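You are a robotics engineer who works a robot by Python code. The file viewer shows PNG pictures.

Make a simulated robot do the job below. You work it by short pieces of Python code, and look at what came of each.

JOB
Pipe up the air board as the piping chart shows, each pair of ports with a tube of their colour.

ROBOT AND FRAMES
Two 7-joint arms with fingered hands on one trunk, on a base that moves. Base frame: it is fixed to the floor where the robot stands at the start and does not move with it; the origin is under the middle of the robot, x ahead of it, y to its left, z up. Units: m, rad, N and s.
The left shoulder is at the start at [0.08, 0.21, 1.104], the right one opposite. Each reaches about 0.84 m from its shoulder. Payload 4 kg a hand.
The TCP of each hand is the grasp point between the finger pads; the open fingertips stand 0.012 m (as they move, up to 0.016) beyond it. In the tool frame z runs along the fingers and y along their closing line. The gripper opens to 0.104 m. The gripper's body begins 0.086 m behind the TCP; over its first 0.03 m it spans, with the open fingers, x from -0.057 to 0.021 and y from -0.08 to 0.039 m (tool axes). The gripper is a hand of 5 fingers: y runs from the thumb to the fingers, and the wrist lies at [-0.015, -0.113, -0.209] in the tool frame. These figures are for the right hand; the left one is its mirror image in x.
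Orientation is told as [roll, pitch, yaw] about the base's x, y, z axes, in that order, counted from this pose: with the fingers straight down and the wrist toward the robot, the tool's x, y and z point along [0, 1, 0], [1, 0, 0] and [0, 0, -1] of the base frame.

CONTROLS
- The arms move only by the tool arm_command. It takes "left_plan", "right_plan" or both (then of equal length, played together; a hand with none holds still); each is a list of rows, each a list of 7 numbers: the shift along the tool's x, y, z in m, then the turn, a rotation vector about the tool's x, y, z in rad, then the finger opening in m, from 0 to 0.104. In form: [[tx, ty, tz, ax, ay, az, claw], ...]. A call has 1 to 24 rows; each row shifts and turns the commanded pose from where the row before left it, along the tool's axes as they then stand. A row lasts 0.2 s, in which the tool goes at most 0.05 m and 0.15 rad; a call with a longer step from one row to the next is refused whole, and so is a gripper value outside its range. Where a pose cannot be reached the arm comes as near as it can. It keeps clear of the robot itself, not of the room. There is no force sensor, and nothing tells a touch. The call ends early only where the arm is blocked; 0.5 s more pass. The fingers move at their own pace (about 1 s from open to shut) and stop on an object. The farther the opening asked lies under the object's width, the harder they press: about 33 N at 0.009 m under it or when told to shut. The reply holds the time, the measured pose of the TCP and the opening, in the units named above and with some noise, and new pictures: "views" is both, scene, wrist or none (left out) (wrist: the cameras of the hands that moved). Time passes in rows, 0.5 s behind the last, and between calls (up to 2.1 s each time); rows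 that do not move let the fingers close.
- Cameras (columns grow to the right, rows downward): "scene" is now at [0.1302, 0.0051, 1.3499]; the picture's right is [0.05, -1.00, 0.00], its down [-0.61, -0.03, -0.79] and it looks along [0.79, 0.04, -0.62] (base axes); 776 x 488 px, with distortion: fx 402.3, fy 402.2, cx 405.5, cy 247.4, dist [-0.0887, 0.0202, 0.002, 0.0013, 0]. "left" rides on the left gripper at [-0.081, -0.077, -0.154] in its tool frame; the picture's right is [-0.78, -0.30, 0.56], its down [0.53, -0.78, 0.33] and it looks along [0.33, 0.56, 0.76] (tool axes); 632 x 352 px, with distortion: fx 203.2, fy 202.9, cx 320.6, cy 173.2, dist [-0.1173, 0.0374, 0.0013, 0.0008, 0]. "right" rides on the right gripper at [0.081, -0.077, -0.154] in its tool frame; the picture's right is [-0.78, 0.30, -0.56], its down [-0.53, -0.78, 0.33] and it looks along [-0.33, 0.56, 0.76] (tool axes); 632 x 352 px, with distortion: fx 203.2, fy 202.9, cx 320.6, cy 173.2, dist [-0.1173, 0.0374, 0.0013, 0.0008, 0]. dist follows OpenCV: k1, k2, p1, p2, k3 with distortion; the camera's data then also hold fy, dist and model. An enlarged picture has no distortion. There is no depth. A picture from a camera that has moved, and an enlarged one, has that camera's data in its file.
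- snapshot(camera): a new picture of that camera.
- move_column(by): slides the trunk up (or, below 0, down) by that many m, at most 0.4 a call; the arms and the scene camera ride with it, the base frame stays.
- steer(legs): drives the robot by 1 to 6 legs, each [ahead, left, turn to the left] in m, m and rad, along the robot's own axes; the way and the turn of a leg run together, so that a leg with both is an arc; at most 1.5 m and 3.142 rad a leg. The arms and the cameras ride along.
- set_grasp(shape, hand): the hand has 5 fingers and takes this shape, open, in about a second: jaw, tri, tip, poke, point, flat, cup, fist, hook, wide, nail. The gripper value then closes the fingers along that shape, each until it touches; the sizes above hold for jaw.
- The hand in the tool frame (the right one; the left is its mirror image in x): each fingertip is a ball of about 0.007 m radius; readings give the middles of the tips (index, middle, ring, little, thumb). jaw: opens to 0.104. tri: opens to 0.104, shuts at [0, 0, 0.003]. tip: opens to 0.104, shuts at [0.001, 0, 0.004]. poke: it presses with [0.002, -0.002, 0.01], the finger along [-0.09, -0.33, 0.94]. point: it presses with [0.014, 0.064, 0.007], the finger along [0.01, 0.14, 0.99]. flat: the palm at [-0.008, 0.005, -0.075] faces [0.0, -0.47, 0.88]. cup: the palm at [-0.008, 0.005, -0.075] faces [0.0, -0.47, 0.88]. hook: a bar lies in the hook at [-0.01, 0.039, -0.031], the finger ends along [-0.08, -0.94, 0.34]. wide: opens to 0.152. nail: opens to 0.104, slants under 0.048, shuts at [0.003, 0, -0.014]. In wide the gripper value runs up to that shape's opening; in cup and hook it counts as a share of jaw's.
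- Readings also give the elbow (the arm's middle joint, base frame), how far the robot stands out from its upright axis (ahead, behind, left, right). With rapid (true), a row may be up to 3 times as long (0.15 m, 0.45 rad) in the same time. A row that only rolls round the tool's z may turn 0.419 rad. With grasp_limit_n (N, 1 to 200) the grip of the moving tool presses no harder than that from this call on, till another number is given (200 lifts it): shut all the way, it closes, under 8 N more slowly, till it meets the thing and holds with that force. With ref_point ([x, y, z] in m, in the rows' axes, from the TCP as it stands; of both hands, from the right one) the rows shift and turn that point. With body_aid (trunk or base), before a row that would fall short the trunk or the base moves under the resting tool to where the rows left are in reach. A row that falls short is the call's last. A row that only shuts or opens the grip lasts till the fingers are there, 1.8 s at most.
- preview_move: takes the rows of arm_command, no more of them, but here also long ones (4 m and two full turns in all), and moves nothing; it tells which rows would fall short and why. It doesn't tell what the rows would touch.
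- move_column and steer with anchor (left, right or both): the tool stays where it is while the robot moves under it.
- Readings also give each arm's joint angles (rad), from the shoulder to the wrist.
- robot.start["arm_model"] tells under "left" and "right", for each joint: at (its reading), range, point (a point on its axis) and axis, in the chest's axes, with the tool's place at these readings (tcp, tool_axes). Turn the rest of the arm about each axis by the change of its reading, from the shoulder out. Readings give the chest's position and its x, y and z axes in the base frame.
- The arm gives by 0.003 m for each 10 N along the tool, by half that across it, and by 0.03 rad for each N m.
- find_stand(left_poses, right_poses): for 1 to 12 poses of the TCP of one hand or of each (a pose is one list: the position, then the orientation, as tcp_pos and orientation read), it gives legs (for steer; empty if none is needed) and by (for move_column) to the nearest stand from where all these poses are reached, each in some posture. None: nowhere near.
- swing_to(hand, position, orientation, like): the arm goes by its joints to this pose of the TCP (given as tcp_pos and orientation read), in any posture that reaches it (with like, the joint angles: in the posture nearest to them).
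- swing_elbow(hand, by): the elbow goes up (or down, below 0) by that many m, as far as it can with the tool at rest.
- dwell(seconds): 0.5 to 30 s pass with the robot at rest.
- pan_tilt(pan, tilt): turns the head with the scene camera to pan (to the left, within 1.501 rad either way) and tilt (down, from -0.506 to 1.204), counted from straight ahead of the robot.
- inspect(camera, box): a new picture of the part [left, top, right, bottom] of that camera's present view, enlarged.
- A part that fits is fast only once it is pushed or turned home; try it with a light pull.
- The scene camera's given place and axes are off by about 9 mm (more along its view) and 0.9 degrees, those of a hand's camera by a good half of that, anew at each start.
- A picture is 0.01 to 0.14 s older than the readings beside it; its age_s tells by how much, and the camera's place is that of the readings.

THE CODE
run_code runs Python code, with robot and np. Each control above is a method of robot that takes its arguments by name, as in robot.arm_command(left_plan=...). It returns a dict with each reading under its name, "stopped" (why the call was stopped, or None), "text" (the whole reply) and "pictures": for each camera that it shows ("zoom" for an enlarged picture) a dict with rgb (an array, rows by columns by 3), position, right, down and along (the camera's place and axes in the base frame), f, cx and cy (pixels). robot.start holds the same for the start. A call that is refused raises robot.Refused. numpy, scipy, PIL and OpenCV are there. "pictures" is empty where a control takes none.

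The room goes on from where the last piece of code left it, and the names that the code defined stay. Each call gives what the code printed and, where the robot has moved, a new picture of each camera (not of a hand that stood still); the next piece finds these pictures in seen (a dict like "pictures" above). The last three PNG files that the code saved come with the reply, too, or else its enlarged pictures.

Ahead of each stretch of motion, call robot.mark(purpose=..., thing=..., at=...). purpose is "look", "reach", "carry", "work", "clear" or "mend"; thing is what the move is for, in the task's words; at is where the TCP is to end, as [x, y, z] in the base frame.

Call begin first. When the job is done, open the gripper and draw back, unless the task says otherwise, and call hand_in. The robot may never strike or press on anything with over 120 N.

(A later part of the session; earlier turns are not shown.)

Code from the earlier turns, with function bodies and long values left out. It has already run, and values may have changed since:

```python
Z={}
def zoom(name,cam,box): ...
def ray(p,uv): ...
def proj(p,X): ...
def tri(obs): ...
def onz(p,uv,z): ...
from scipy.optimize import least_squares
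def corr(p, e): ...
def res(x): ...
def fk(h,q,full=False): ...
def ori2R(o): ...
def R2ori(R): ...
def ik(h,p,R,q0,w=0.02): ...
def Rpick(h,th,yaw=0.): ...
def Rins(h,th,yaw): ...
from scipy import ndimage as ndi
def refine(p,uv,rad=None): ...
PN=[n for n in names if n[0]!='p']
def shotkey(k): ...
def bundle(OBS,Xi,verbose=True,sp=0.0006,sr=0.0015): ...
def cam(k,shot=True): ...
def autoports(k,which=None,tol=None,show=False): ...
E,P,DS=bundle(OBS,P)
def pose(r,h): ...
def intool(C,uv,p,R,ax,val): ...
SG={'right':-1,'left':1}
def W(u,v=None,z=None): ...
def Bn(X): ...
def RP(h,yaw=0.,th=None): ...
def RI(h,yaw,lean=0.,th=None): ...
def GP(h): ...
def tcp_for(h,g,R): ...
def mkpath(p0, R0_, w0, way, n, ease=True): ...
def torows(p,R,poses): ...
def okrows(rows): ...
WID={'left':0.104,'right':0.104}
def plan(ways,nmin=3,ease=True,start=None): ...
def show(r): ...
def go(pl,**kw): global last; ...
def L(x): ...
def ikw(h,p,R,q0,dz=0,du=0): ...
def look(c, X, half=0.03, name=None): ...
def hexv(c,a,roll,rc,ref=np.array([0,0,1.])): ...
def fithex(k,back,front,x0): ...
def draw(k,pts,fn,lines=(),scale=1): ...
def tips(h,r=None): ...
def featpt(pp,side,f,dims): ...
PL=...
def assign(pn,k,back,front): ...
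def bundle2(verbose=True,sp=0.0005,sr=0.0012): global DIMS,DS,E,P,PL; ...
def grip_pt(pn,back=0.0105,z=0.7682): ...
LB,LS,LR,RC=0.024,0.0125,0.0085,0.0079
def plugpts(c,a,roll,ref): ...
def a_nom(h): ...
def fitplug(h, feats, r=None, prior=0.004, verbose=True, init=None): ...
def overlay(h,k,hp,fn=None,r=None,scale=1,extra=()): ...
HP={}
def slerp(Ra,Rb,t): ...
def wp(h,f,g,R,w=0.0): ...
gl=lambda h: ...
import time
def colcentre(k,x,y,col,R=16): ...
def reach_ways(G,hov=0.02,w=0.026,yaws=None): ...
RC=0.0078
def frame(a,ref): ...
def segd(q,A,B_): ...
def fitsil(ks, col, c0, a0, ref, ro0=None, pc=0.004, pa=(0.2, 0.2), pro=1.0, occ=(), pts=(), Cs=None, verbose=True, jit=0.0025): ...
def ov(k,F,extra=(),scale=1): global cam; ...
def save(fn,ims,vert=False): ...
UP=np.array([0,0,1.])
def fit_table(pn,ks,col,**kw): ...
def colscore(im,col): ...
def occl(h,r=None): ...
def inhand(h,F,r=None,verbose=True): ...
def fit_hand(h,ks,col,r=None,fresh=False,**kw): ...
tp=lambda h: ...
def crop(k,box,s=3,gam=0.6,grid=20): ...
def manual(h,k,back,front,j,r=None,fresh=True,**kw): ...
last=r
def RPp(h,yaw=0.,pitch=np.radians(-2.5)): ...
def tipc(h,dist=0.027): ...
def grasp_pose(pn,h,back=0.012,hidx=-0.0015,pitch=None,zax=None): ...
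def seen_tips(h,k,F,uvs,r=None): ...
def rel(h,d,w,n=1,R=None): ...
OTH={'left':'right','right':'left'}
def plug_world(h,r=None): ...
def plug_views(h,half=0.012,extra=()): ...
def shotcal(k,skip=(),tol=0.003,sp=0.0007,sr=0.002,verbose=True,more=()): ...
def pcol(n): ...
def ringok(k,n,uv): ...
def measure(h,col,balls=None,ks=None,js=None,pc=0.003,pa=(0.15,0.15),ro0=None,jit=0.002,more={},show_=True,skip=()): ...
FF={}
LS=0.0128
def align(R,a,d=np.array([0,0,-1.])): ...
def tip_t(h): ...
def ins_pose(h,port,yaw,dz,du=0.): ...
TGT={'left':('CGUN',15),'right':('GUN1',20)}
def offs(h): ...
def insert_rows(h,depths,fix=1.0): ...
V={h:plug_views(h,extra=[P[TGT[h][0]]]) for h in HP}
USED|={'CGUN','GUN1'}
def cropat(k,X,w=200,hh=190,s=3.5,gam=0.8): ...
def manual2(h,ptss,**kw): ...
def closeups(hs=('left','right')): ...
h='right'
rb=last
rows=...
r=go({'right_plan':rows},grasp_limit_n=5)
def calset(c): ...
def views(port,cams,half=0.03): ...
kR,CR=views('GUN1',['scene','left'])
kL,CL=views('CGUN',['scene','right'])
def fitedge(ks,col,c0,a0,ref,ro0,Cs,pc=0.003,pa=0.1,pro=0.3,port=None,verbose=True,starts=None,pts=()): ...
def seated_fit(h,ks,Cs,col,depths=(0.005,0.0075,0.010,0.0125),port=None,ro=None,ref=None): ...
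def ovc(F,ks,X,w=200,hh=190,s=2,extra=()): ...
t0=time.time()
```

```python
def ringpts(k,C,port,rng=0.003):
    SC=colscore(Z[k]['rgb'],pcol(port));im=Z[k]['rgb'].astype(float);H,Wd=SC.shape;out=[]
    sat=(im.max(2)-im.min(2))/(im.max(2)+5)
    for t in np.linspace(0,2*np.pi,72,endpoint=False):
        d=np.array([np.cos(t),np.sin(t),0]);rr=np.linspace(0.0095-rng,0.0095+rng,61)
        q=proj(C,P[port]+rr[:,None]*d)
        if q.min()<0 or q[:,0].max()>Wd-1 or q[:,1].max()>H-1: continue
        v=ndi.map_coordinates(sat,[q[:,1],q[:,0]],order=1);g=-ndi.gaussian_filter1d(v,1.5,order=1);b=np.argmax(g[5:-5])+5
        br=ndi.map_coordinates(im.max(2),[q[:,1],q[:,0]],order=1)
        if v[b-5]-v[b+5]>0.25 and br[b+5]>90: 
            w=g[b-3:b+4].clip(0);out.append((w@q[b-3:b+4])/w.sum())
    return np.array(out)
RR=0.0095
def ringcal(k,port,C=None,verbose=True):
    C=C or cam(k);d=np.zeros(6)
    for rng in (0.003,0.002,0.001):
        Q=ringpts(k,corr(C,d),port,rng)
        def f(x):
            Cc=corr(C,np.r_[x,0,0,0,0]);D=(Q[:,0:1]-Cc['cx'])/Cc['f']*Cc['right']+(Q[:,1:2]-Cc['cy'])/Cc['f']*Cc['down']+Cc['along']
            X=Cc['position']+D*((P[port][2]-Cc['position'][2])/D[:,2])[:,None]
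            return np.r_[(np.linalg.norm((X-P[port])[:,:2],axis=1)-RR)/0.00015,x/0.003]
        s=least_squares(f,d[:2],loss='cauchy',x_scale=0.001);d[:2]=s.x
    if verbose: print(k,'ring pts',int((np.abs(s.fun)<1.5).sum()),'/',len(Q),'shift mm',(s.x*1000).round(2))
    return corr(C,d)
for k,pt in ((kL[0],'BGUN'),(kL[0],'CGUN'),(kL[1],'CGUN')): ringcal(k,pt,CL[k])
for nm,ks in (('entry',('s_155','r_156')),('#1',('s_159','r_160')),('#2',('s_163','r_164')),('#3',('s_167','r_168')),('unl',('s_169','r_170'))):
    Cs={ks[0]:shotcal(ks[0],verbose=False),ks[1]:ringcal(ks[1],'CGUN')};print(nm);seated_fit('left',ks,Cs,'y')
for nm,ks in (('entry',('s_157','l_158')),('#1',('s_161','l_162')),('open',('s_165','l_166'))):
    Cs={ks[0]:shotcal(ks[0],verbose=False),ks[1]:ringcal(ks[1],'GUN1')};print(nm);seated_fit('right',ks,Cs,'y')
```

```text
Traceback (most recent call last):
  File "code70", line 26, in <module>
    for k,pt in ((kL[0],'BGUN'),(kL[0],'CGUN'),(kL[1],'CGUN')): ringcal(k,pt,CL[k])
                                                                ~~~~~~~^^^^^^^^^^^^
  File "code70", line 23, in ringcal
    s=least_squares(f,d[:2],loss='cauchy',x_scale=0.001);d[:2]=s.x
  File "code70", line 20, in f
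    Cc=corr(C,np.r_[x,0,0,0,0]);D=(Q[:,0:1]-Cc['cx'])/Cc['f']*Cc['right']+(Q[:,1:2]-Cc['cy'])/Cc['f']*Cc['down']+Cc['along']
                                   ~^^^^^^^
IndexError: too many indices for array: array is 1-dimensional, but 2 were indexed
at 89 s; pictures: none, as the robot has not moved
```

```python
def ringpts(k,C,port,rng=0.003):
    im=Z[k]['rgb'].astype(float);H,Wd=im.shape[:2];out=[]
    sat=(im.max(2)-im.min(2))/(im.max(2)+5);mx=im.max(2)
    for t in np.linspace(0,2*np.pi,72,endpoint=False):
        d=np.array([np.cos(t),np.sin(t),0]);rr=np.arange(RR-rng-0.001,RR+rng+0.001,0.0001)
        q=proj(C,P[port]+rr[:,None]*d)
        if q.min()<0 or q[:,0].max()>Wd-1 or q[:,1].max()>H-1: continue
        v=ndi.map_coordinates(sat,[q[:,1],q[:,0]],order=1);g=-ndi.gaussian_filter1d(v,2,order=1);b=np.argmax(g[9:-9])+9
        br=ndi.map_coordinates(mx,[q[:,1],q[:,0]],order=1)
        if v[b-9]-v[b+9]>0.25 and br[b+9]>80: 
            w=g[b-5:b+6].clip(0);out.append((w@q[b-5:b+6])/w.sum())
    return np.array(out).reshape(-1,2)
Q=ringpts(kL[0],CL[kL[0]],'BGUN');rad=[np.linalg.norm((onz(CL[kL[0]],q,P['BGUN'][2])-P['BGUN'])[:2]) for q in Q];print(len(Q),np.median(rad));RR=float(np.median(rad))
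for k,pt in ((kL[0],'CGUN'),(kL[1],'CGUN')): ringcal(k,pt,CL[k])
for nm,ks in (('entry',('s_155','r_156')),('#1',('s_159','r_160')),('#2',('s_163','r_164')),('#3',('s_167','r_168')),('unl',('s_169','r_170'))):
    Cs={ks[0]:shotcal(ks[0],verbose=False),ks[1]:ringcal(ks[1],'CGUN')};print(nm);seated_fit('left',ks,Cs,'y')
for nm,ks in (('entry',('s_157','l_158')),('#1',('s_161','l_162')),('open',('s_165','l_166'))):
    Cs={ks[0]:shotcal(ks[0],verbose=False),ks[1]:ringcal(ks[1],'GUN1')};print(nm);seated_fit('right',ks,Cs,'y')
```

```text
72 0.00955150098361987
s_186 ring pts 52 / 54 shift mm [ 0.11 -0.24]
r_187 ring pts 50 / 52 shift mm [ 0.03 -0.05]
r_156 ring pts 54 / 53 shift mm [-0.4  -0.97]
entry
inl 133/171 roll 6 others [(129, np.float64(0.0)), (115, np.float64(5.3)), (113, np.float64(5.3))]
  >> CGUN gap mm 9.5 top leans (u,v) deg [0.4 0.9] tip off [-0.2 -0.1]
r_160 ring pts 50 / 53 shift mm [-1.5 -0.8]
#1
inl 134/175 roll 6 others [(133, np.float64(0.5)), (133, np.float64(0.5)), (133, np.float64(0.5))]
  >> CGUN gap mm 3.8 top leans (u,v) deg [0.5 2.1] tip off [ 0.2 -0.2]
r_164 ring pts 51 / 53 shift mm [-3.15 -1.  ]
#2
inl 153/169 roll 9 others [(152, np.float64(0.0)), (152, np.float64(0.0)), (152, np.float64(0.0))]
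  >> CGUN gap mm 3.9 top leans (u,v) deg [ 2.5 -1. ] tip off [-0.1  0.1]
r_168 ring pts 51 / 52 shift mm [-2.72 -1.11]
#3
inl 151/165 roll 9 others [(150, np.float64(0.0)), (148, np.float64(0.0)), (148, np.float64(0.1))]
  >> CGUN gap mm 3.8 top leans (u,v) deg [ 3.  -1.3] tip off [-0.2  0.1]
r_170 ring pts 50 / 52 shift mm [ 0.23 -1.  ]
unl
inl 160/179 roll 9 others [(159, np.float64(0.1)), (158, np.float64(0.1)), (158, np.float64(0.1))]
  >> CGUN gap mm 3.7 top leans (u,v) deg [ 1.3 -2.5] tip off [-0.   0.2]
l_158 ring pts 52 / 56 shift mm [ 1.7  -0.66]
entry
inl 126/139 roll 2 others [(106, np.float64(0.2)), (104, np.float64(3.1)), (96, np.float64(4.4))]
  >> GUN1 gap mm 9.3 top leans (u,v) deg [-1.3 -1.1] tip off [-0.1 -0.2]
l_162 ring pts 52 / 55 shift mm [ 1.75 -0.03]
#1
inl 140/156 roll 13 others [(135, np.float64(0.0)), (127, np.float64(0.4)), (121, np.float64(0.9))]
  >> GUN1 gap mm 5.0 top leans (u,v) deg [2.1 2.1] tip off [-0.3 -0.1]
l_166 ring pts 52 / 55 shift mm [2.81 0.02]
open
inl 146/154 roll 8 others [(144, np.float64(0.3)), (143, np.float64(0.1)), (141, np.float64(0.6))]
  >> GUN1 gap mm 5.1 top leans (u,v) deg [0.3 3.5] tip off [ 0.1 -0.5]
at 89 s; pictures: none, as the robot has not moved
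```

```python
rb=last
def pinch_err(h):
    ti,tt=tips(h);return Bn((ti+tt)/2-P[TGT[h][0]])
for h in TGT: print(h,pinch_err(h))
pl={'right_plan':[[0,0,0,0,0,0,0.006]]+rel('right',[-0.003,-0.003,0.0005],0.006,2),
    'left_plan':[[0,0,0,0,0,0,0.006]]+rel('left',[-0.001,-0.004,0.002],0.006,2)}
robot.mark(purpose='work',thing='yellow tube into C GUN and GUN 1',at=L(last['right_tcp_pos']))
r=go(pl)
def status(hs=('left','right'),col='y',fn='o.png'):
    ims=[]
    for h in hs:
        port=TGT[h][0];X=P[port]+[0,0,0.024];ks=(look('scene',X,0.025),look(OTH[h],X,0.032))
        Cs={ks[0]:shotcal(ks[0],verbose=False),ks[1]:ringcal(ks[1],port,verbose=False)};V[h]=ks
        print(h,'pinch-port (read) mm',(pinch_err(h)*1000).round(1));FF[h]=seated_fit(h,ks,Cs,col)
        ims.append(np.concatenate(ovc(FF[h],ks,X,w=240,hh=220,extra=tp(h)),1))
    save(fn,ims,vert=True)
status()
```

```text
left [0.0007 0.0029 0.032 ]
right [0.002  0.003  0.0371]
t 90.9 stopped None
left pinch [1.0302 0.2908 0.8376] ori [-44.1   2.2  14.9] w 0.0053 q [-0.506, 0.997, 0.569, 0.812, -0.044, -0.866, 0.508] tips [-0.0014, 0.01, 0.0038] [-0.0004, -0.0106, 0.0033]
right pinch [1.0292 0.1864 0.8404] ori [ 43.8  -0.2 -19.9] w 0.0067 q [-0.237, 0.941, 0.808, 1.033, 0.108, -1.115, 0.058] tips [0.0008, 0.0103, 0.0037] [-0.0004, -0.0111, 0.0034]
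chest [0.3056 0.3528 1.1043]
left pinch-port (read) mm [-1.2 -0.3 35.7]
inl 137/159 roll 9 others [(135, np.float64(0.0)), (134, np.float64(0.1)), (134, np.float64(0.0))]
  >> CGUN gap mm 3.8 top leans (u,v) deg [ 0.2 -1.3] tip off [0. 0.]
right pinch-port (read) mm [-4.5 -0.3 38. ]
inl 106/137 roll 17 others [(102, np.float64(0.3)), (99, np.float64(0.2)), (97, np.float64(0.3))]
  >> GUN1 gap mm 5.0 top leans (u,v) deg [-1.6 -2. ] tip off [ 0.2 -0.1]
at 91 s; pictures: scene, right, left, o.png
```

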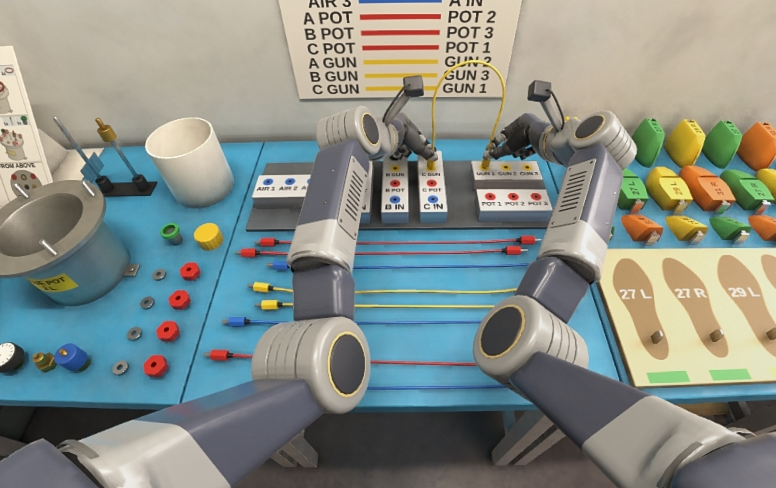

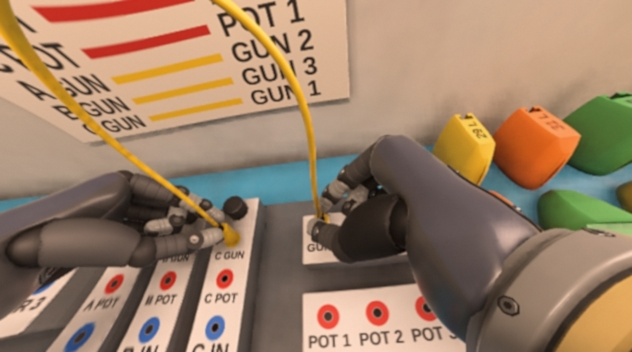

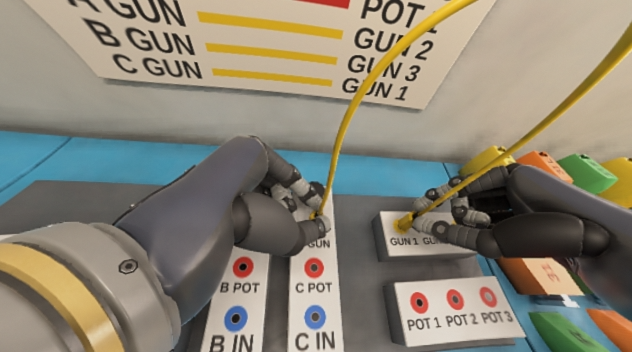

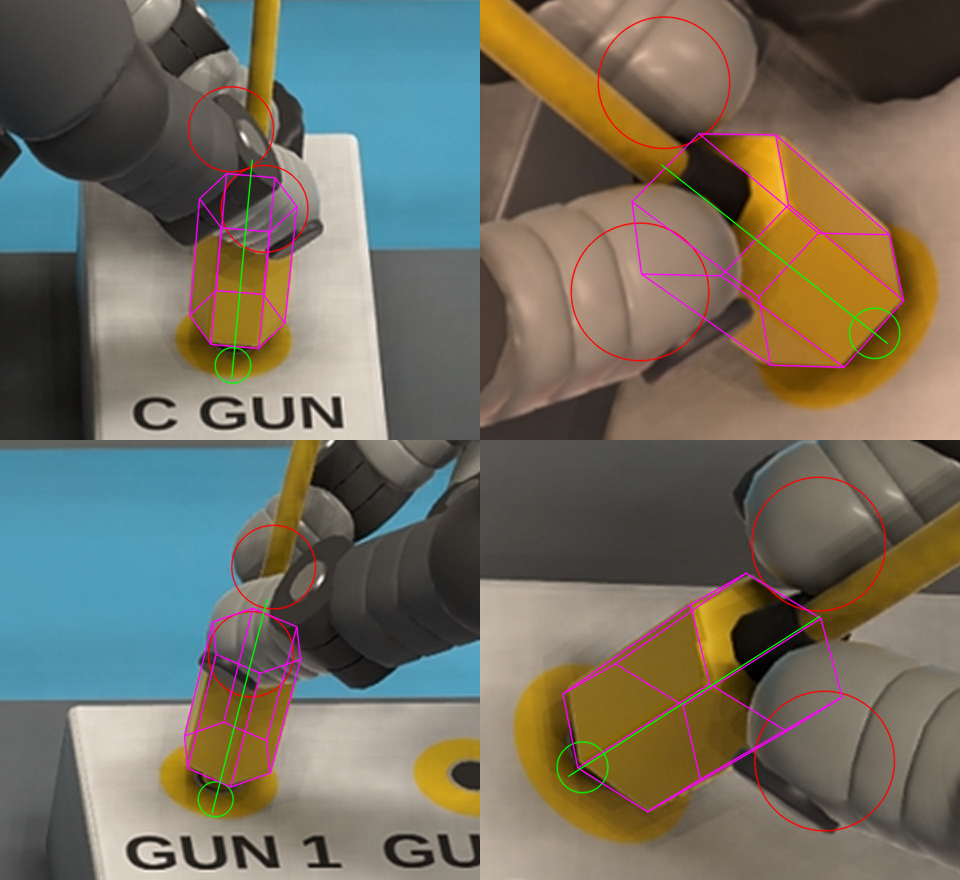

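```python
pl={'right_plan':rel('right',[0.002,0.0005,0],0.005,1)+rel('right',[0,0,-0.007],0.005,3),
    'left_plan':rel('left',[0,0,0],0.005,1)+rel('left',[0,0,-0.006],0.005,3)}
r=go(pl);status()
```

```text
t 92.2 stopped None
left pinch [1.0321 0.2917 0.8334] ori [-44.3   2.2  14.9] w 0.0074 q [-0.503, 0.991, 0.569, 0.801, -0.037, -0.85, 0.499] tips [-0.0014, 0.01, 0.0038] [-0.0004, -0.0106, 0.0033]
right pinch [1.0323 0.1863 0.8357] ori [ 43.8  -0.3 -20. ] w 0.0065 q [-0.23, 0.939, 0.808, 1.011, 0.115, -1.096, 0.049] tips [0.0007, 0.0092, 0.0036] [0.001, -0.0111, 0.0029]
chest [0.3056 0.3525 1.1053]
left pinch-port (read) mm [ 0.7  0.6 31.5]
inl 115/136 roll 9 others [(115, np.float64(0.0)), (115, np.float64(0.0)), (114, np.float64(0.0))]
  >> CGUN gap mm 3.9 top leans (u,v) deg [-1.  -0.2] tip off [0.  0.1]
right pinch-port (read) mm [-1.9 -0.  33.9]
inl 98/113 roll 9 others [(87, np.float64(0.4)), (84, np.float64(0.4)), (83, np.float64(0.4))]
  >> GUN1 gap mm 5.2 top leans (u,v) deg [-2.7 -0.8] tip off [ 0.1 -0.6]
at 92 s; pictures: scene, right, left, o.png
```

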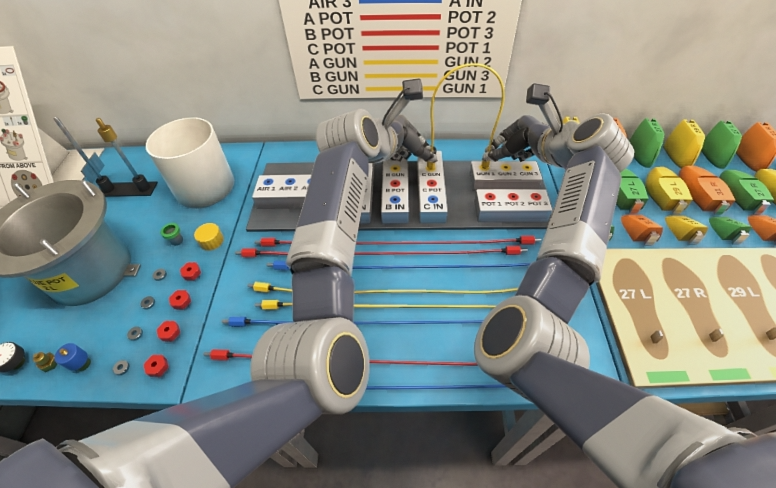

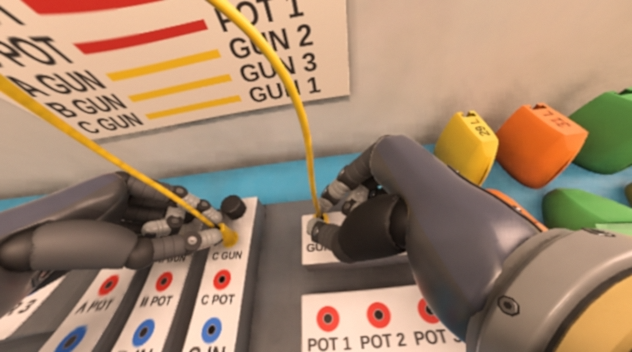

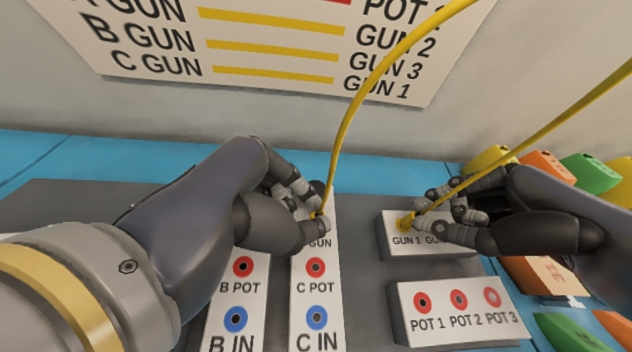

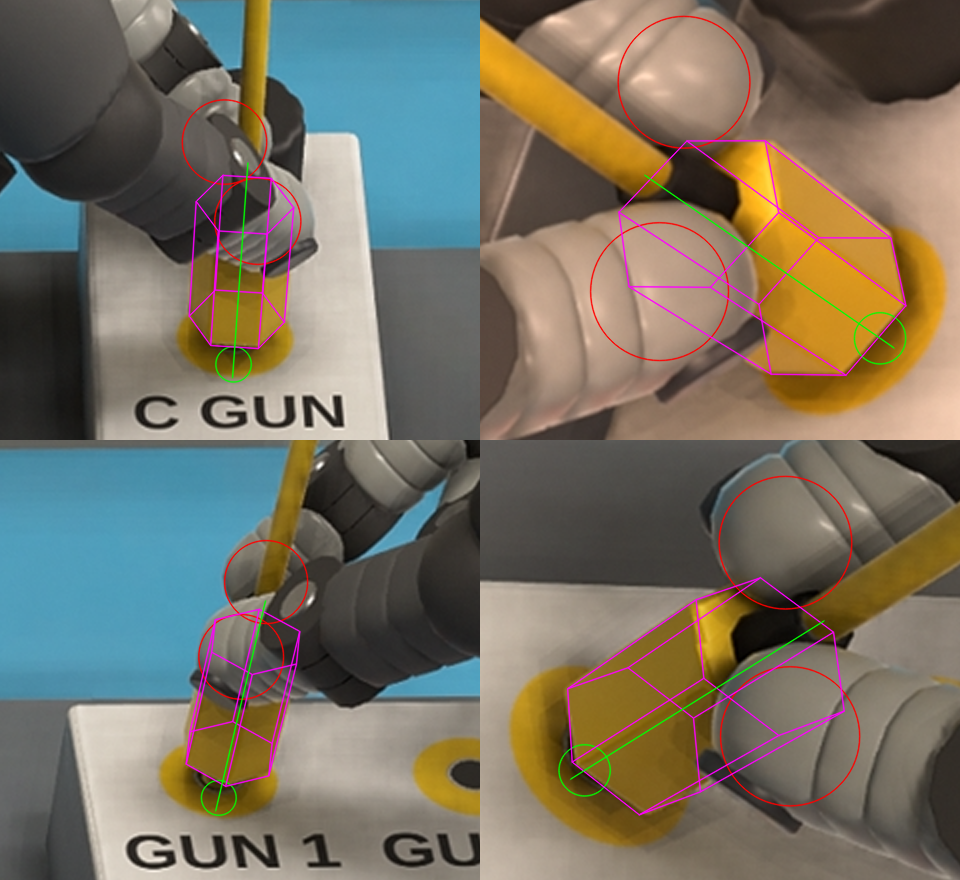

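```python
pl={'right_plan':rel('right',[0.0015,0.0008,-0.001],0.005,1)+rel('right',[0,0,-0.004],0.005,3),
    'left_plan':rel('left',[0,0,-0.001],0.005,1)+rel('left',[0,-0.0006,-0.004],0.005,3)}
r=go(pl);status()
```

```text
t 93.6 stopped None
left pinch [1.0324 0.2915 0.8331] ori [-44.6   1.8  15.1] w 0.007 q [-0.501, 0.99, 0.571, 0.794, -0.033, -0.834, 0.497] tips [-0.0019, 0.0083, 0.0023] [-0.0011, -0.0088, 0.0024]
right pinch [1.0328 0.1874 0.835 ] ori [ 44.   -0.4 -20.1] w 0.0035 q [-0.23, 0.939, 0.808, 1.0, 0.119, -1.082, 0.045] tips [0.002, 0.0103, 0.0045] [0.0004, -0.0107, 0.0035]
chest [0.304  0.3527 1.1034]
left pinch-port (read) mm [ 1.   0.9 32.4]
inl 118/140 roll 10 others [(117, np.float64(0.1)), (116, np.float64(0.0)), (115, np.float64(0.1))]
  >> CGUN gap mm 3.7 top leans (u,v) deg [1.5 0.1] tip off [-0.1 -0. ]
right pinch-port (read) mm [-0.4  1.5 33. ]
inl 102/109 roll 9 others [(100, np.float64(0.2)), (95, np.float64(0.3)), (94, np.float64(0.2))]
  >> GUN1 gap mm 4.8 top leans (u,v) deg [-0.6 -0.1] tip off [-0.  -0.3]
at 94 s; pictures: scene, o.png
```

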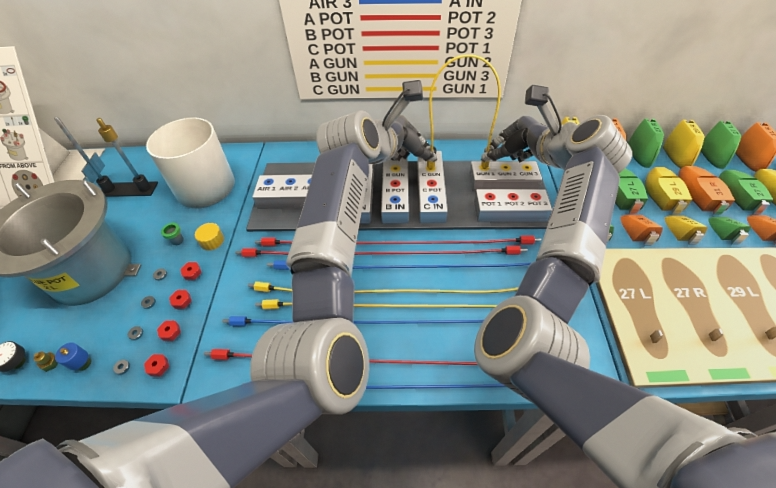

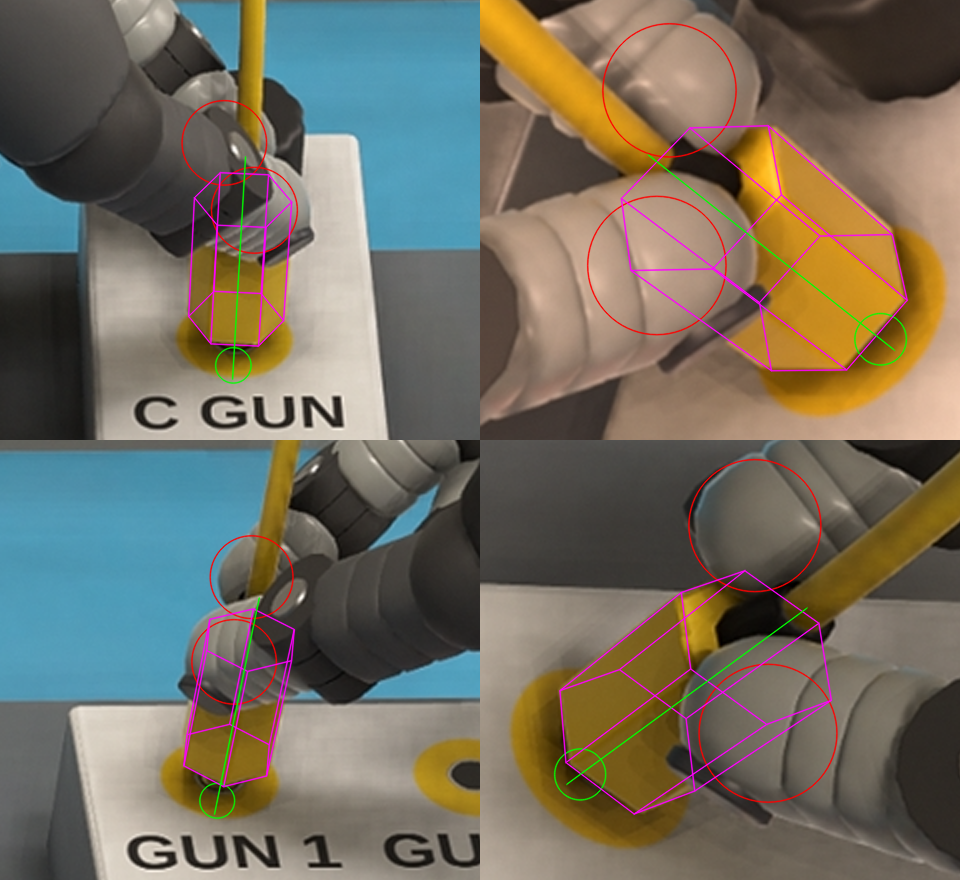

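```python
pl={'right_plan':rel('right',[-0.0003,0.0007,-0.006],0.005,4),
    'left_plan':rel('left',[0,0.0003,0.004],0.005,4)}
r=go(pl);status()
```

```text
t 95.0 stopped None
left pinch [1.0316 0.2913 0.8338] ori [-44.2   2.   15. ] w 0.0069 q [-0.501, 0.995, 0.569, 0.791, -0.038, -0.843, 0.503] tips [-0.0019, 0.0083, 0.0023] [-0.0011, -0.0088, 0.0024]
right pinch [1.0338 0.1875 0.8294] ori [ 44.2  -0.3 -20.2] w 0.002 q [-0.229, 0.934, 0.81, 0.99, 0.124, -1.068, 0.044] tips [0.0016, 0.0096, 0.0049] [0.0, -0.0108, 0.0031]
chest [0.3044 0.3528 1.1032]
left pinch-port (read) mm [ 0.2  0.6 33.2]
inl 123/138 roll 10 others [(120, np.float64(0.1)), (119, np.float64(0.1)), (119, np.float64(0.1))]
  >> CGUN gap mm 3.8 top leans (u,v) deg [ 2.2 -0.3] tip off [-0.4 -0.1]
right pinch-port (read) mm [ 0.2  1.5 27.1]
inl 88/104 roll 12 others [(85, np.float64(0.1)), (83, np.float64(0.2)), (80, np.float64(0.4))]
  >> GUN1 gap mm -0.1 top leans (u,v) deg [ 1.5 -0.9] tip off [-0.1 -0.2]
at 95 s; pictures: scene, right, o.png
```

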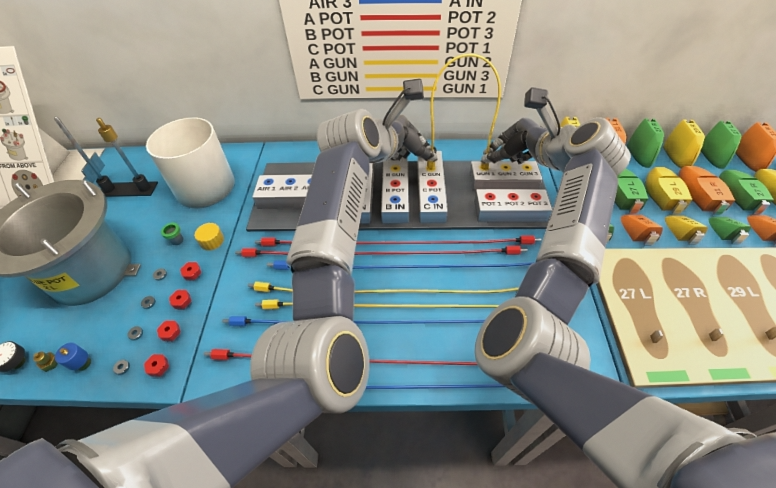

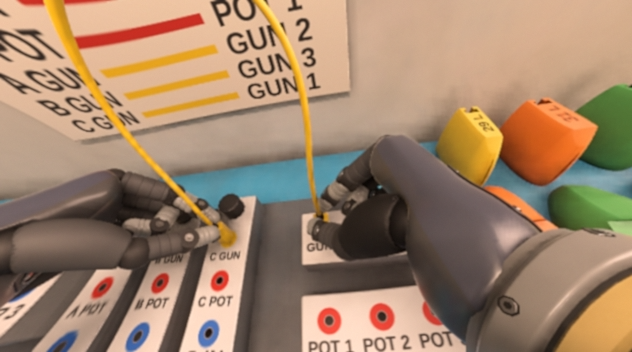

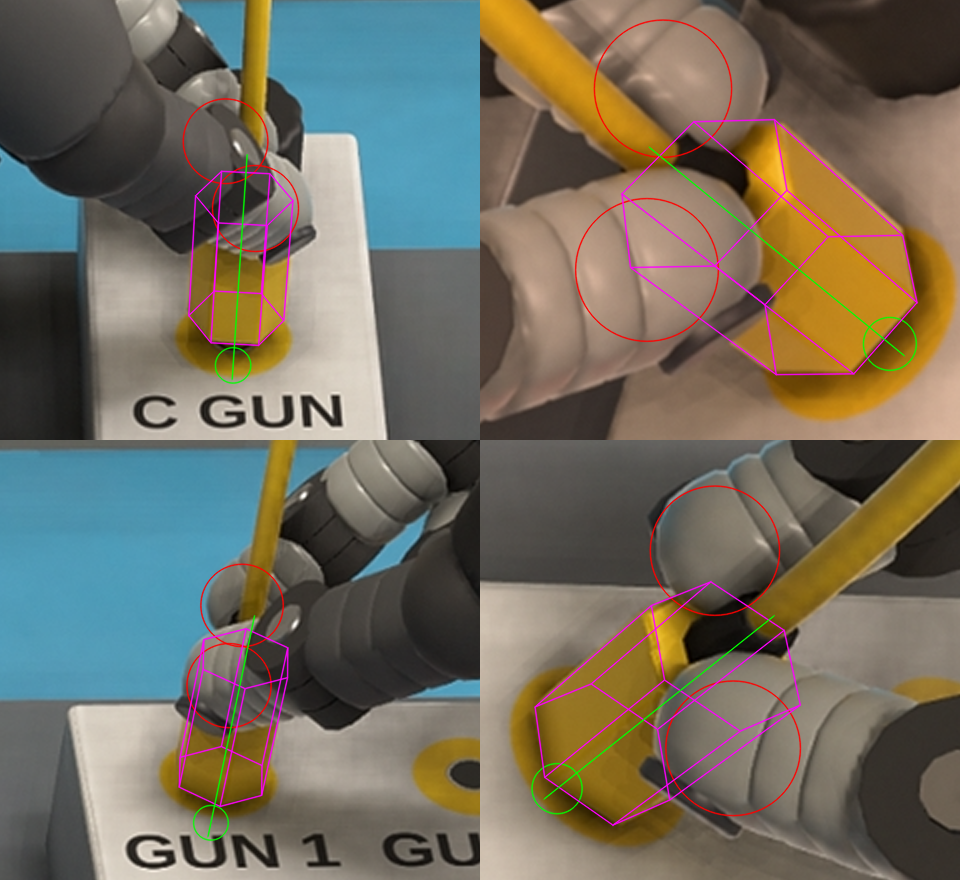

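```python
pl={'right_plan':rel('right',[0,-0.0005,0.007],0.005,5),
    'left_plan':rel('left',[-0.0013,0,-0.001],0.005,1)+rel('left',[-0.0008,-0.001,-0.0095],0.005,4)}
r=go(pl);status()
```

```text
t 97.2 stopped None
left pinch [1.0317 0.2915 0.8289] ori [-44.6   1.7  15.2] w 0.0071 q [-0.503, 0.981, 0.569, 0.794, -0.026, -0.824, 0.494] tips [-0.0019, 0.0083, 0.0023] [-0.0011, -0.0088, 0.0024]
right pinch [1.0332 0.1869 0.8302] ori [ 43.8   0.  -20.1] w 0.0053 q [-0.225, 0.941, 0.806, 0.988, 0.115, -1.08, 0.049] tips [0.0014, 0.0077, 0.0046] [-0.0001, -0.0102, 0.0021]
chest [0.3037 0.3519 1.1038]
left pinch-port (read) mm [ 0.2  0.8 28.2]
inl 114/134 roll 10 others [(112, np.float64(0.3)), (111, np.float64(0.8)), (110, np.float64(0.1))]
  >> CGUN gap mm 0.1 top leans (u,v) deg [ 1.7 -0. ] tip off [-0.4 -0.1]
right pinch-port (read) mm [-1.2  0.6 28.2]
inl 95/116 roll 10 others [(89, np.float64(0.0)), (89, np.float64(0.1)), (88, np.float64(0.6))]
  >> GUN1 gap mm -0.1 top leans (u,v) deg [-0.5 -0.6] tip off [ 0.2 -0.7]
at 97 s; pictures: scene, left, o.png
```

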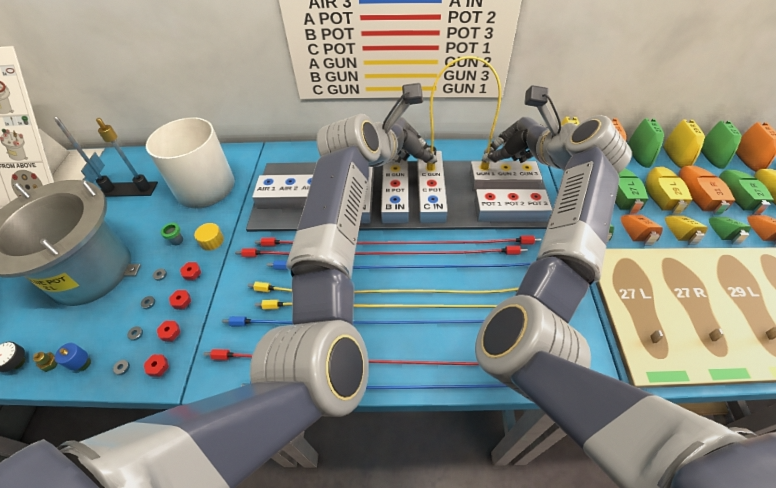

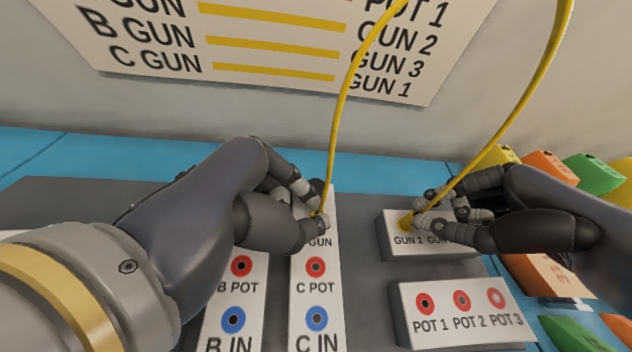

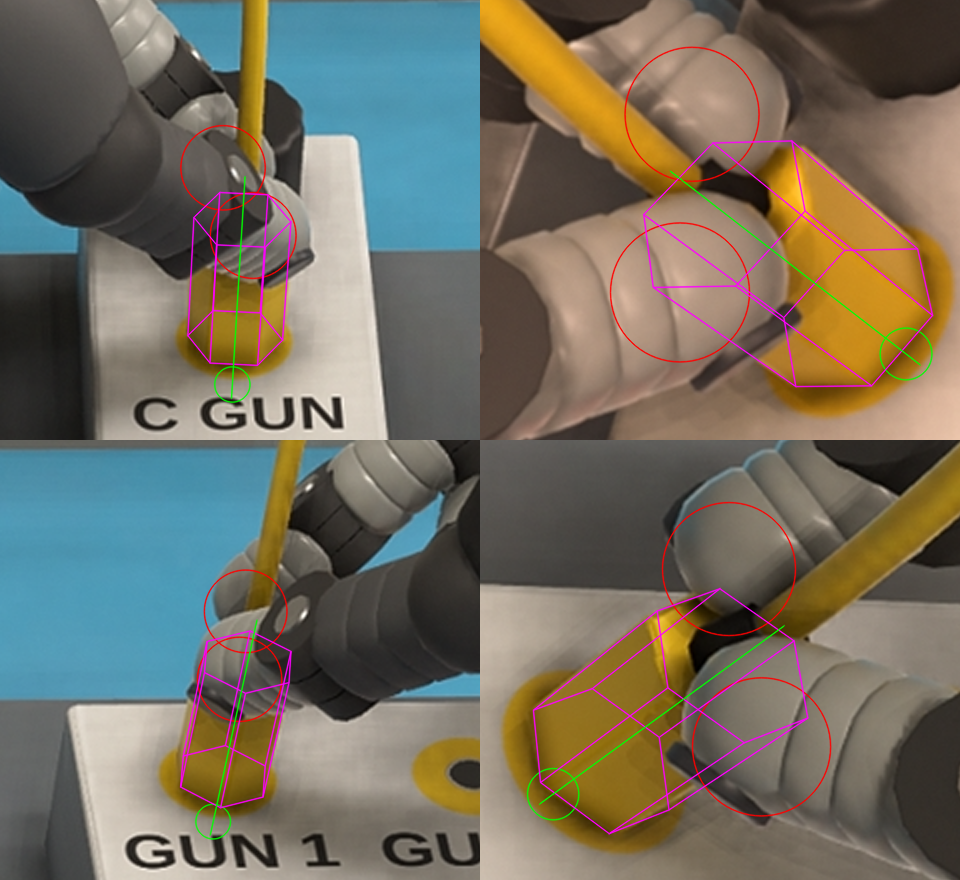

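```python
pl={'right_plan':rel('right',[0,0,0.002],0.005,2)+[[0,0,0,0,0,0,0.0]]+rel('right',[0,0,0.004],0.0,2),
    'left_plan':rel('left',[0.0005,0.001,0.010],0.005,2)+[[0,0,0,0,0,0,0.0]]+rel('left',[0,0,0.004],0.0,2)}
robot.mark(purpose='work',thing='yellow tube in C GUN and GUN 1, light pull',at=L(last['right_tcp_pos']))
r=go(pl,grasp_limit_n=5);status()
```

```text
t 98.9 stopped None
left pinch [1.0291 0.2898 0.8335] ori [-44.    2.3  14.9] w 0.0055 q [-0.508, 0.986, 0.565, 0.815, -0.04, -0.86, 0.51] tips [-0.0005, 0.0092, 0.0041] [-0.0004, -0.0081, 0.002]
right pinch [1.0357 0.1874 0.8359] ori [ 43.8   0.  -20.1] w 0.0053 q [-0.229, 0.948, 0.801, 1.002, 0.108, -1.094, 0.059] tips [0.0016, 0.0066, 0.0029] [-0.0018, -0.0093, 0.0024]
chest [0.3058 0.3527 1.1028]
left pinch-port (read) mm [-1.6 -0.4 31.6]
inl 122/160 roll 10 others [(120, np.float64(0.1)), (120, np.float64(0.1)), (118, np.float64(0.1))]
  >> CGUN gap mm 0.0 top leans (u,v) deg [-0.3 -0.6] tip off [-0.  0.]
right pinch-port (read) mm [ 0.9  0.2 33.9]
inl 102/136 roll 12 others [(100, np.float64(0.4)), (100, np.float64(1.1)), (99, np.float64(0.6))]
  >> GUN1 gap mm 0.3 top leans (u,v) deg [ 2.  -1.9] tip off [-0.3  0.4]
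at 99 s; pictures: scene, right, left, o.png
```

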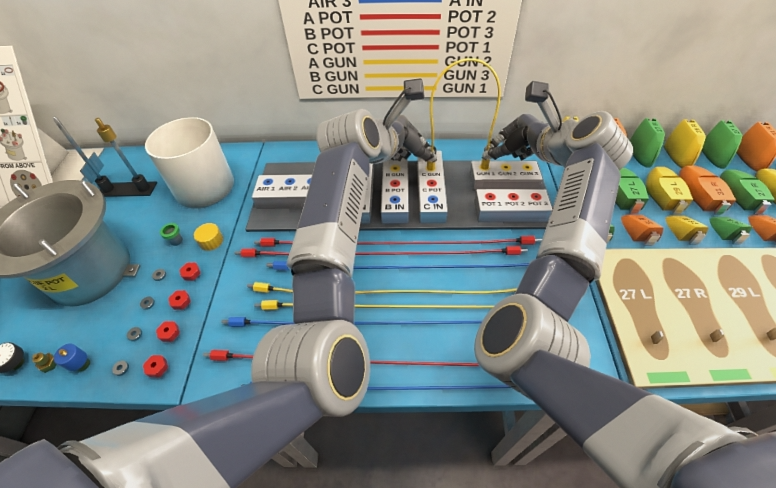

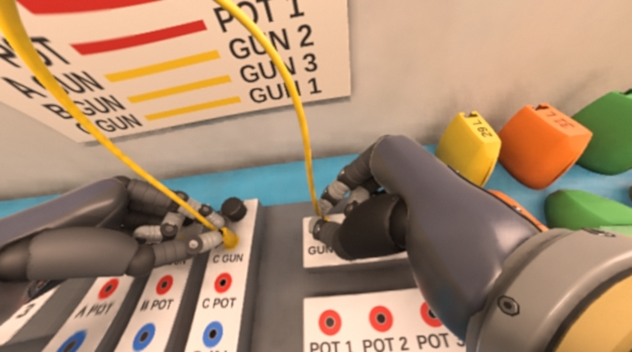

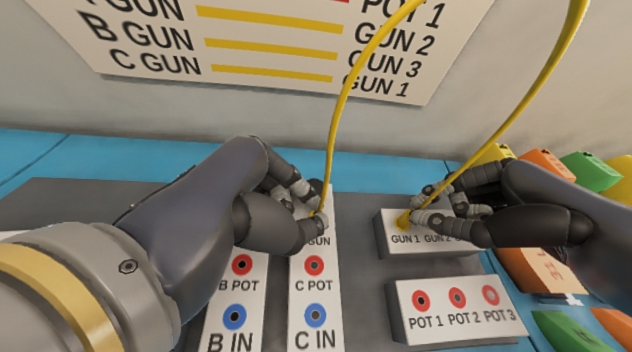

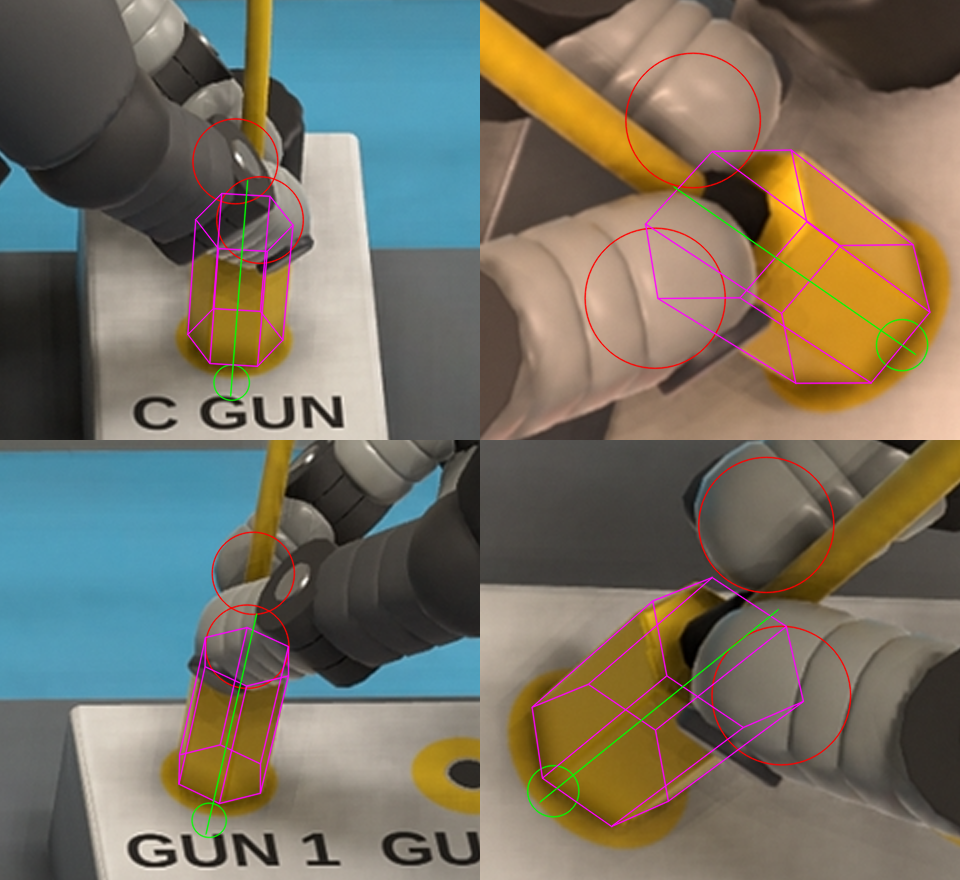

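```python
k1=look('scene',W(0.77,0.565,0.767),0.03);k2=look('scene',W(0.77,0.11,0.767),0.03)
PL['L5']=np.array([0.7557,0.543,0.7675,0.]);PL['L4']=np.array([0.784,0.563,0.7675,0.14]);PL['R4']=np.array([0.781,0.130,0.7685,0.12]);PL['R5']=np.array([0.756,0.10,0.7685,0.])
save('o.png',[Z[k1]['rgb'],Z[k2]['rgb']])
for nm,k,uv in (('R5 j','s3_r',(465,324)),('R6 j','s3_r',(311,409)),('R3 j','s_115',(392,130)),('L3 j','s3_l',(391,229)),('L2 j','s3_l',(199,148)),('L1 j','s3_l',(314,87))):
    print(nm,Bn(onz(cam(k),uv,0.7682)))
```

```text
R5 j [0.7483 0.1178 0.7682]
R6 j [0.7235 0.1639 0.7682]
R3 j [0.8271 0.1143 0.7682]
L3 j [0.8264 0.5307 0.7682]
L2 j [0.8562 0.5919 0.7682]
L1 j [0.8789 0.5623 0.7682]
at 99 s; pictures: o.png
```

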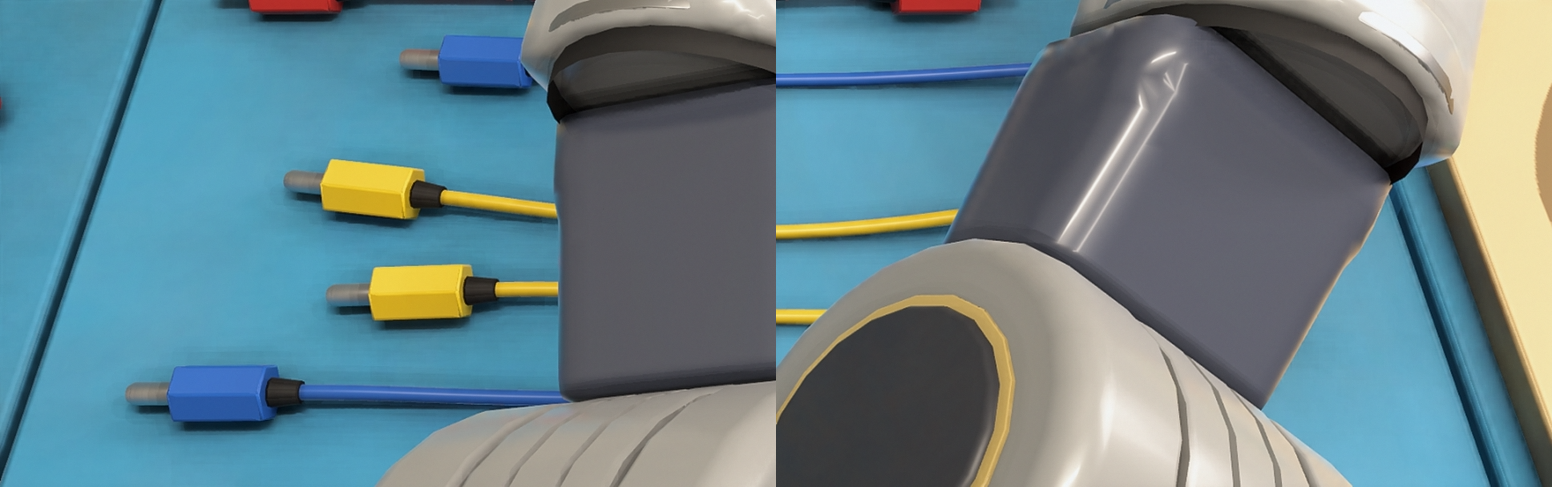

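```python
print(Bn(onz(cam(k1),(496,289),0.7675)),Bn(onz(cam(k1),(328,295),0.7675)))
Fl=fit_table('L5',[k1],'y',pc=(0.003,0.003,0.0003));Fl=fit_table('L4',[k1],'y',pc=(0.003,0.003,0.0003))
PL['R5']=np.array([0.7483,0.1093,0.7685,0.])
TH=np.radians(44)
ZG={'left':0.7683,'right':0.7697}
def neck_pose(pn,h,back=0.0075,dz=0.):
    pp=PL[pn];side=SG[h];R=RPp(h,-side*pp[3],np.radians(-1))
    g=Bn(W(pp[:3])-back*W(np.sin(pp[3]),side*np.cos(pp[3]),0));g[2]=ZG[h]+dz
    return W(g),R
def zh(h):
    R=pose(last,h)[1];d=R[:,2].copy();d[2]=0;return d/np.linalg.norm(d)
def leave_and_reach(pns,hov=0.018,w=0.013,thing='tube',out=0.024,run=True,w0=0.014):
    ways={}
    for h in ('left','right'):
        g0=gl(h);R=pose(last,h)[1];g,Re=neck_pose(pns[h],h)
        g1=g0-zh(h)*out+[0,0,0.014];mid=Bn(g0*0.42+g*0.58);mid[2]=0.875
        ways[h]=[wp(h,0.13,g1,R,w0),wp(h,0.62,W(mid),slerp(R,Re,0.6),w),wp(h,1.0,g+[0,0,hov],Re,w)]
        WID[h]=w0
    pl=plan(ways,nmin=12)
    for k in pl: pl[k]=[[0,0,0,0,0,0,w0]]+pl[k]
    t=robot.preview_move(**pl)['text'];print(len(pl['left_plan']),t[:t.find('left fingertips')])
    if not run or not t.startswith('every'): return pl
    # the first rows let go and draw back, the rest reach for the next tube: one flowing move
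    robot.mark(purpose='reach',thing=thing,at=L(ways['right'][-1][1]))
    return go(pl)
r=leave_and_reach({'left':'L5','right':'R5'},thing='yellow tube for B GUN and GUN 3')
```

```text
[0.7539 0.5344 0.7675] [0.7526 0.5792 0.7675]
inliers 65/66 back [0.7534 0.5423 0.7675] tip [0.7523 0.579  0.7674] axis [-0.0298  0.9996 -0.0031] roll -6 sd [0.0001 0.0002 0.0003 0.0077 0.0099 0.0093]
inliers 66/67 back [0.7841 0.5624 0.7675] tip [0.7894 0.5988 0.7674] axis [ 0.1434  0.9897 -0.0022] roll 4 sd [0.0002 0.0002 0.0003 0.0083 0.01   0.0094]
23 every row is in reach

t 105.1 stopped None
left pinch [0.7542 0.5366 0.7857] ori [44.1 -1.   2. ] w 0.0128 q [-0.604, 0.211, 0.031, 1.785, -0.944, -1.63, 0.094] tips [-0.0003, 0.0142, 0.0037] [-0.0003, -0.0143, 0.0027]
right pinch [0.7476 0.1153 0.7881] ori [-43.9  -1.3   0.1] w 0.0137 q [-0.581, 0.089, 0.176, 1.932, -0.869, -1.497, -0.033] tips [0.0009, 0.014, 0.004] [0.0, -0.0146, 0.0042]
chest [0.3042 0.3528 1.103 ]
at 105 s; pictures: scene, right, left
```

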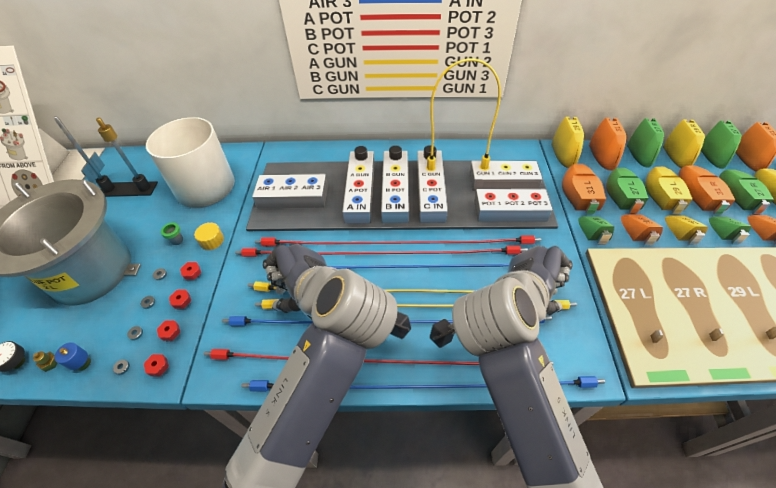

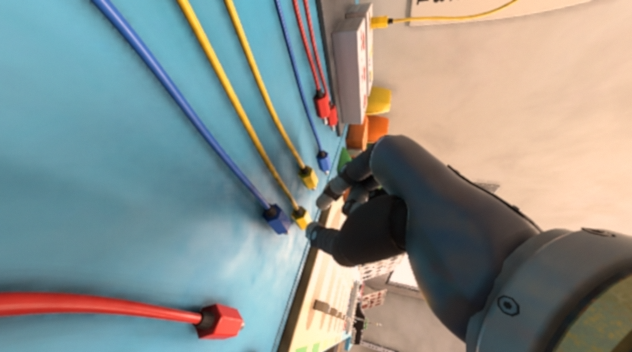

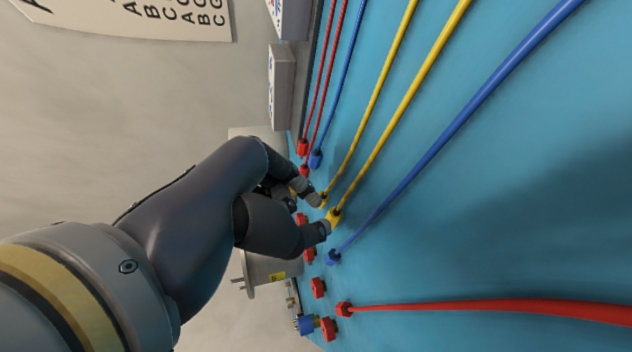

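```python
def hover_fit(pns,col,others=(),fn='o.png'):
    ims=[]
    for h in ('left','right'):
        pn=pns[h];side=SG[h];pp=PL[pn];c=W(pp[:3]);a=W(np.sin(pp[3]),side*np.cos(pp[3]),0)
        ks=(look(h,[c,gl(h)],0.022),look('scene',c+a*0.012,0.03));Cs={k:cam(k) for k in ks};V[h]=ks
        for q,cl in [(pn,col)]+[o for o in others if o[0][0]==pn[0]]:
            pp=PL[q];c=W(pp[:3]);a=W(np.sin(pp[3]),side*np.cos(pp[3]),0)
            st=[[d0,d1,d2,0,0,0] for d0 in (0,) for d1,d2 in ((0,0),(.002,0),(-.002,0),(0,.0015),(0,-.0015))]
            F=fitedge(ks,cl,c,a,UP,0.,Cs,pc=np.array([0.002,0.003,0.0015]),pa=np.array([0.08,0.01]),pro=0.02,starts=st)
            PL[q]=np.r_[Bn(F['c']),np.arcsin(Bn(F['a'])[0])];print(q,PL[q],'was',pp)
            if q==pn: Fm=F
        ims.append(np.concatenate([ov(ks[0],Fm,tp(h)),ov(ks[1],Fm)[68:419]],1))
    save(fn,ims,vert=True)
PL['R6']=np.array([0.7235,0.1554,0.7685,0.])
hover_fit({'left':'L5','right':'R5'},'y',[('R6','b')])
```

```text
inl 110/127 roll 5 others [(101, np.float64(0.0)), (100, np.float64(0.0)), (100, np.float64(0.0))]
L5 [ 0.7541  0.5424  0.7667 -0.0532] was [ 0.7534  0.5423  0.7675 -0.0298]
inl 77/104 roll -4 others [(63, np.float64(1.4)), (57, np.float64(0.7)), (49, np.float64(0.8))]
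R5 [ 0.7486  0.1099  0.7672 -0.1263] was [0.7483 0.1093 0.7685 0.    ]
inl 50/57 roll -1 others [(43, np.float64(0.0)), (43, np.float64(0.0)), (42, np.float64(0.0))]
R6 [ 0.7252  0.1548  0.7667 -0.0264] was [0.7235 0.1554 0.7685 0.    ]
at 105 s; pictures: o.png
```

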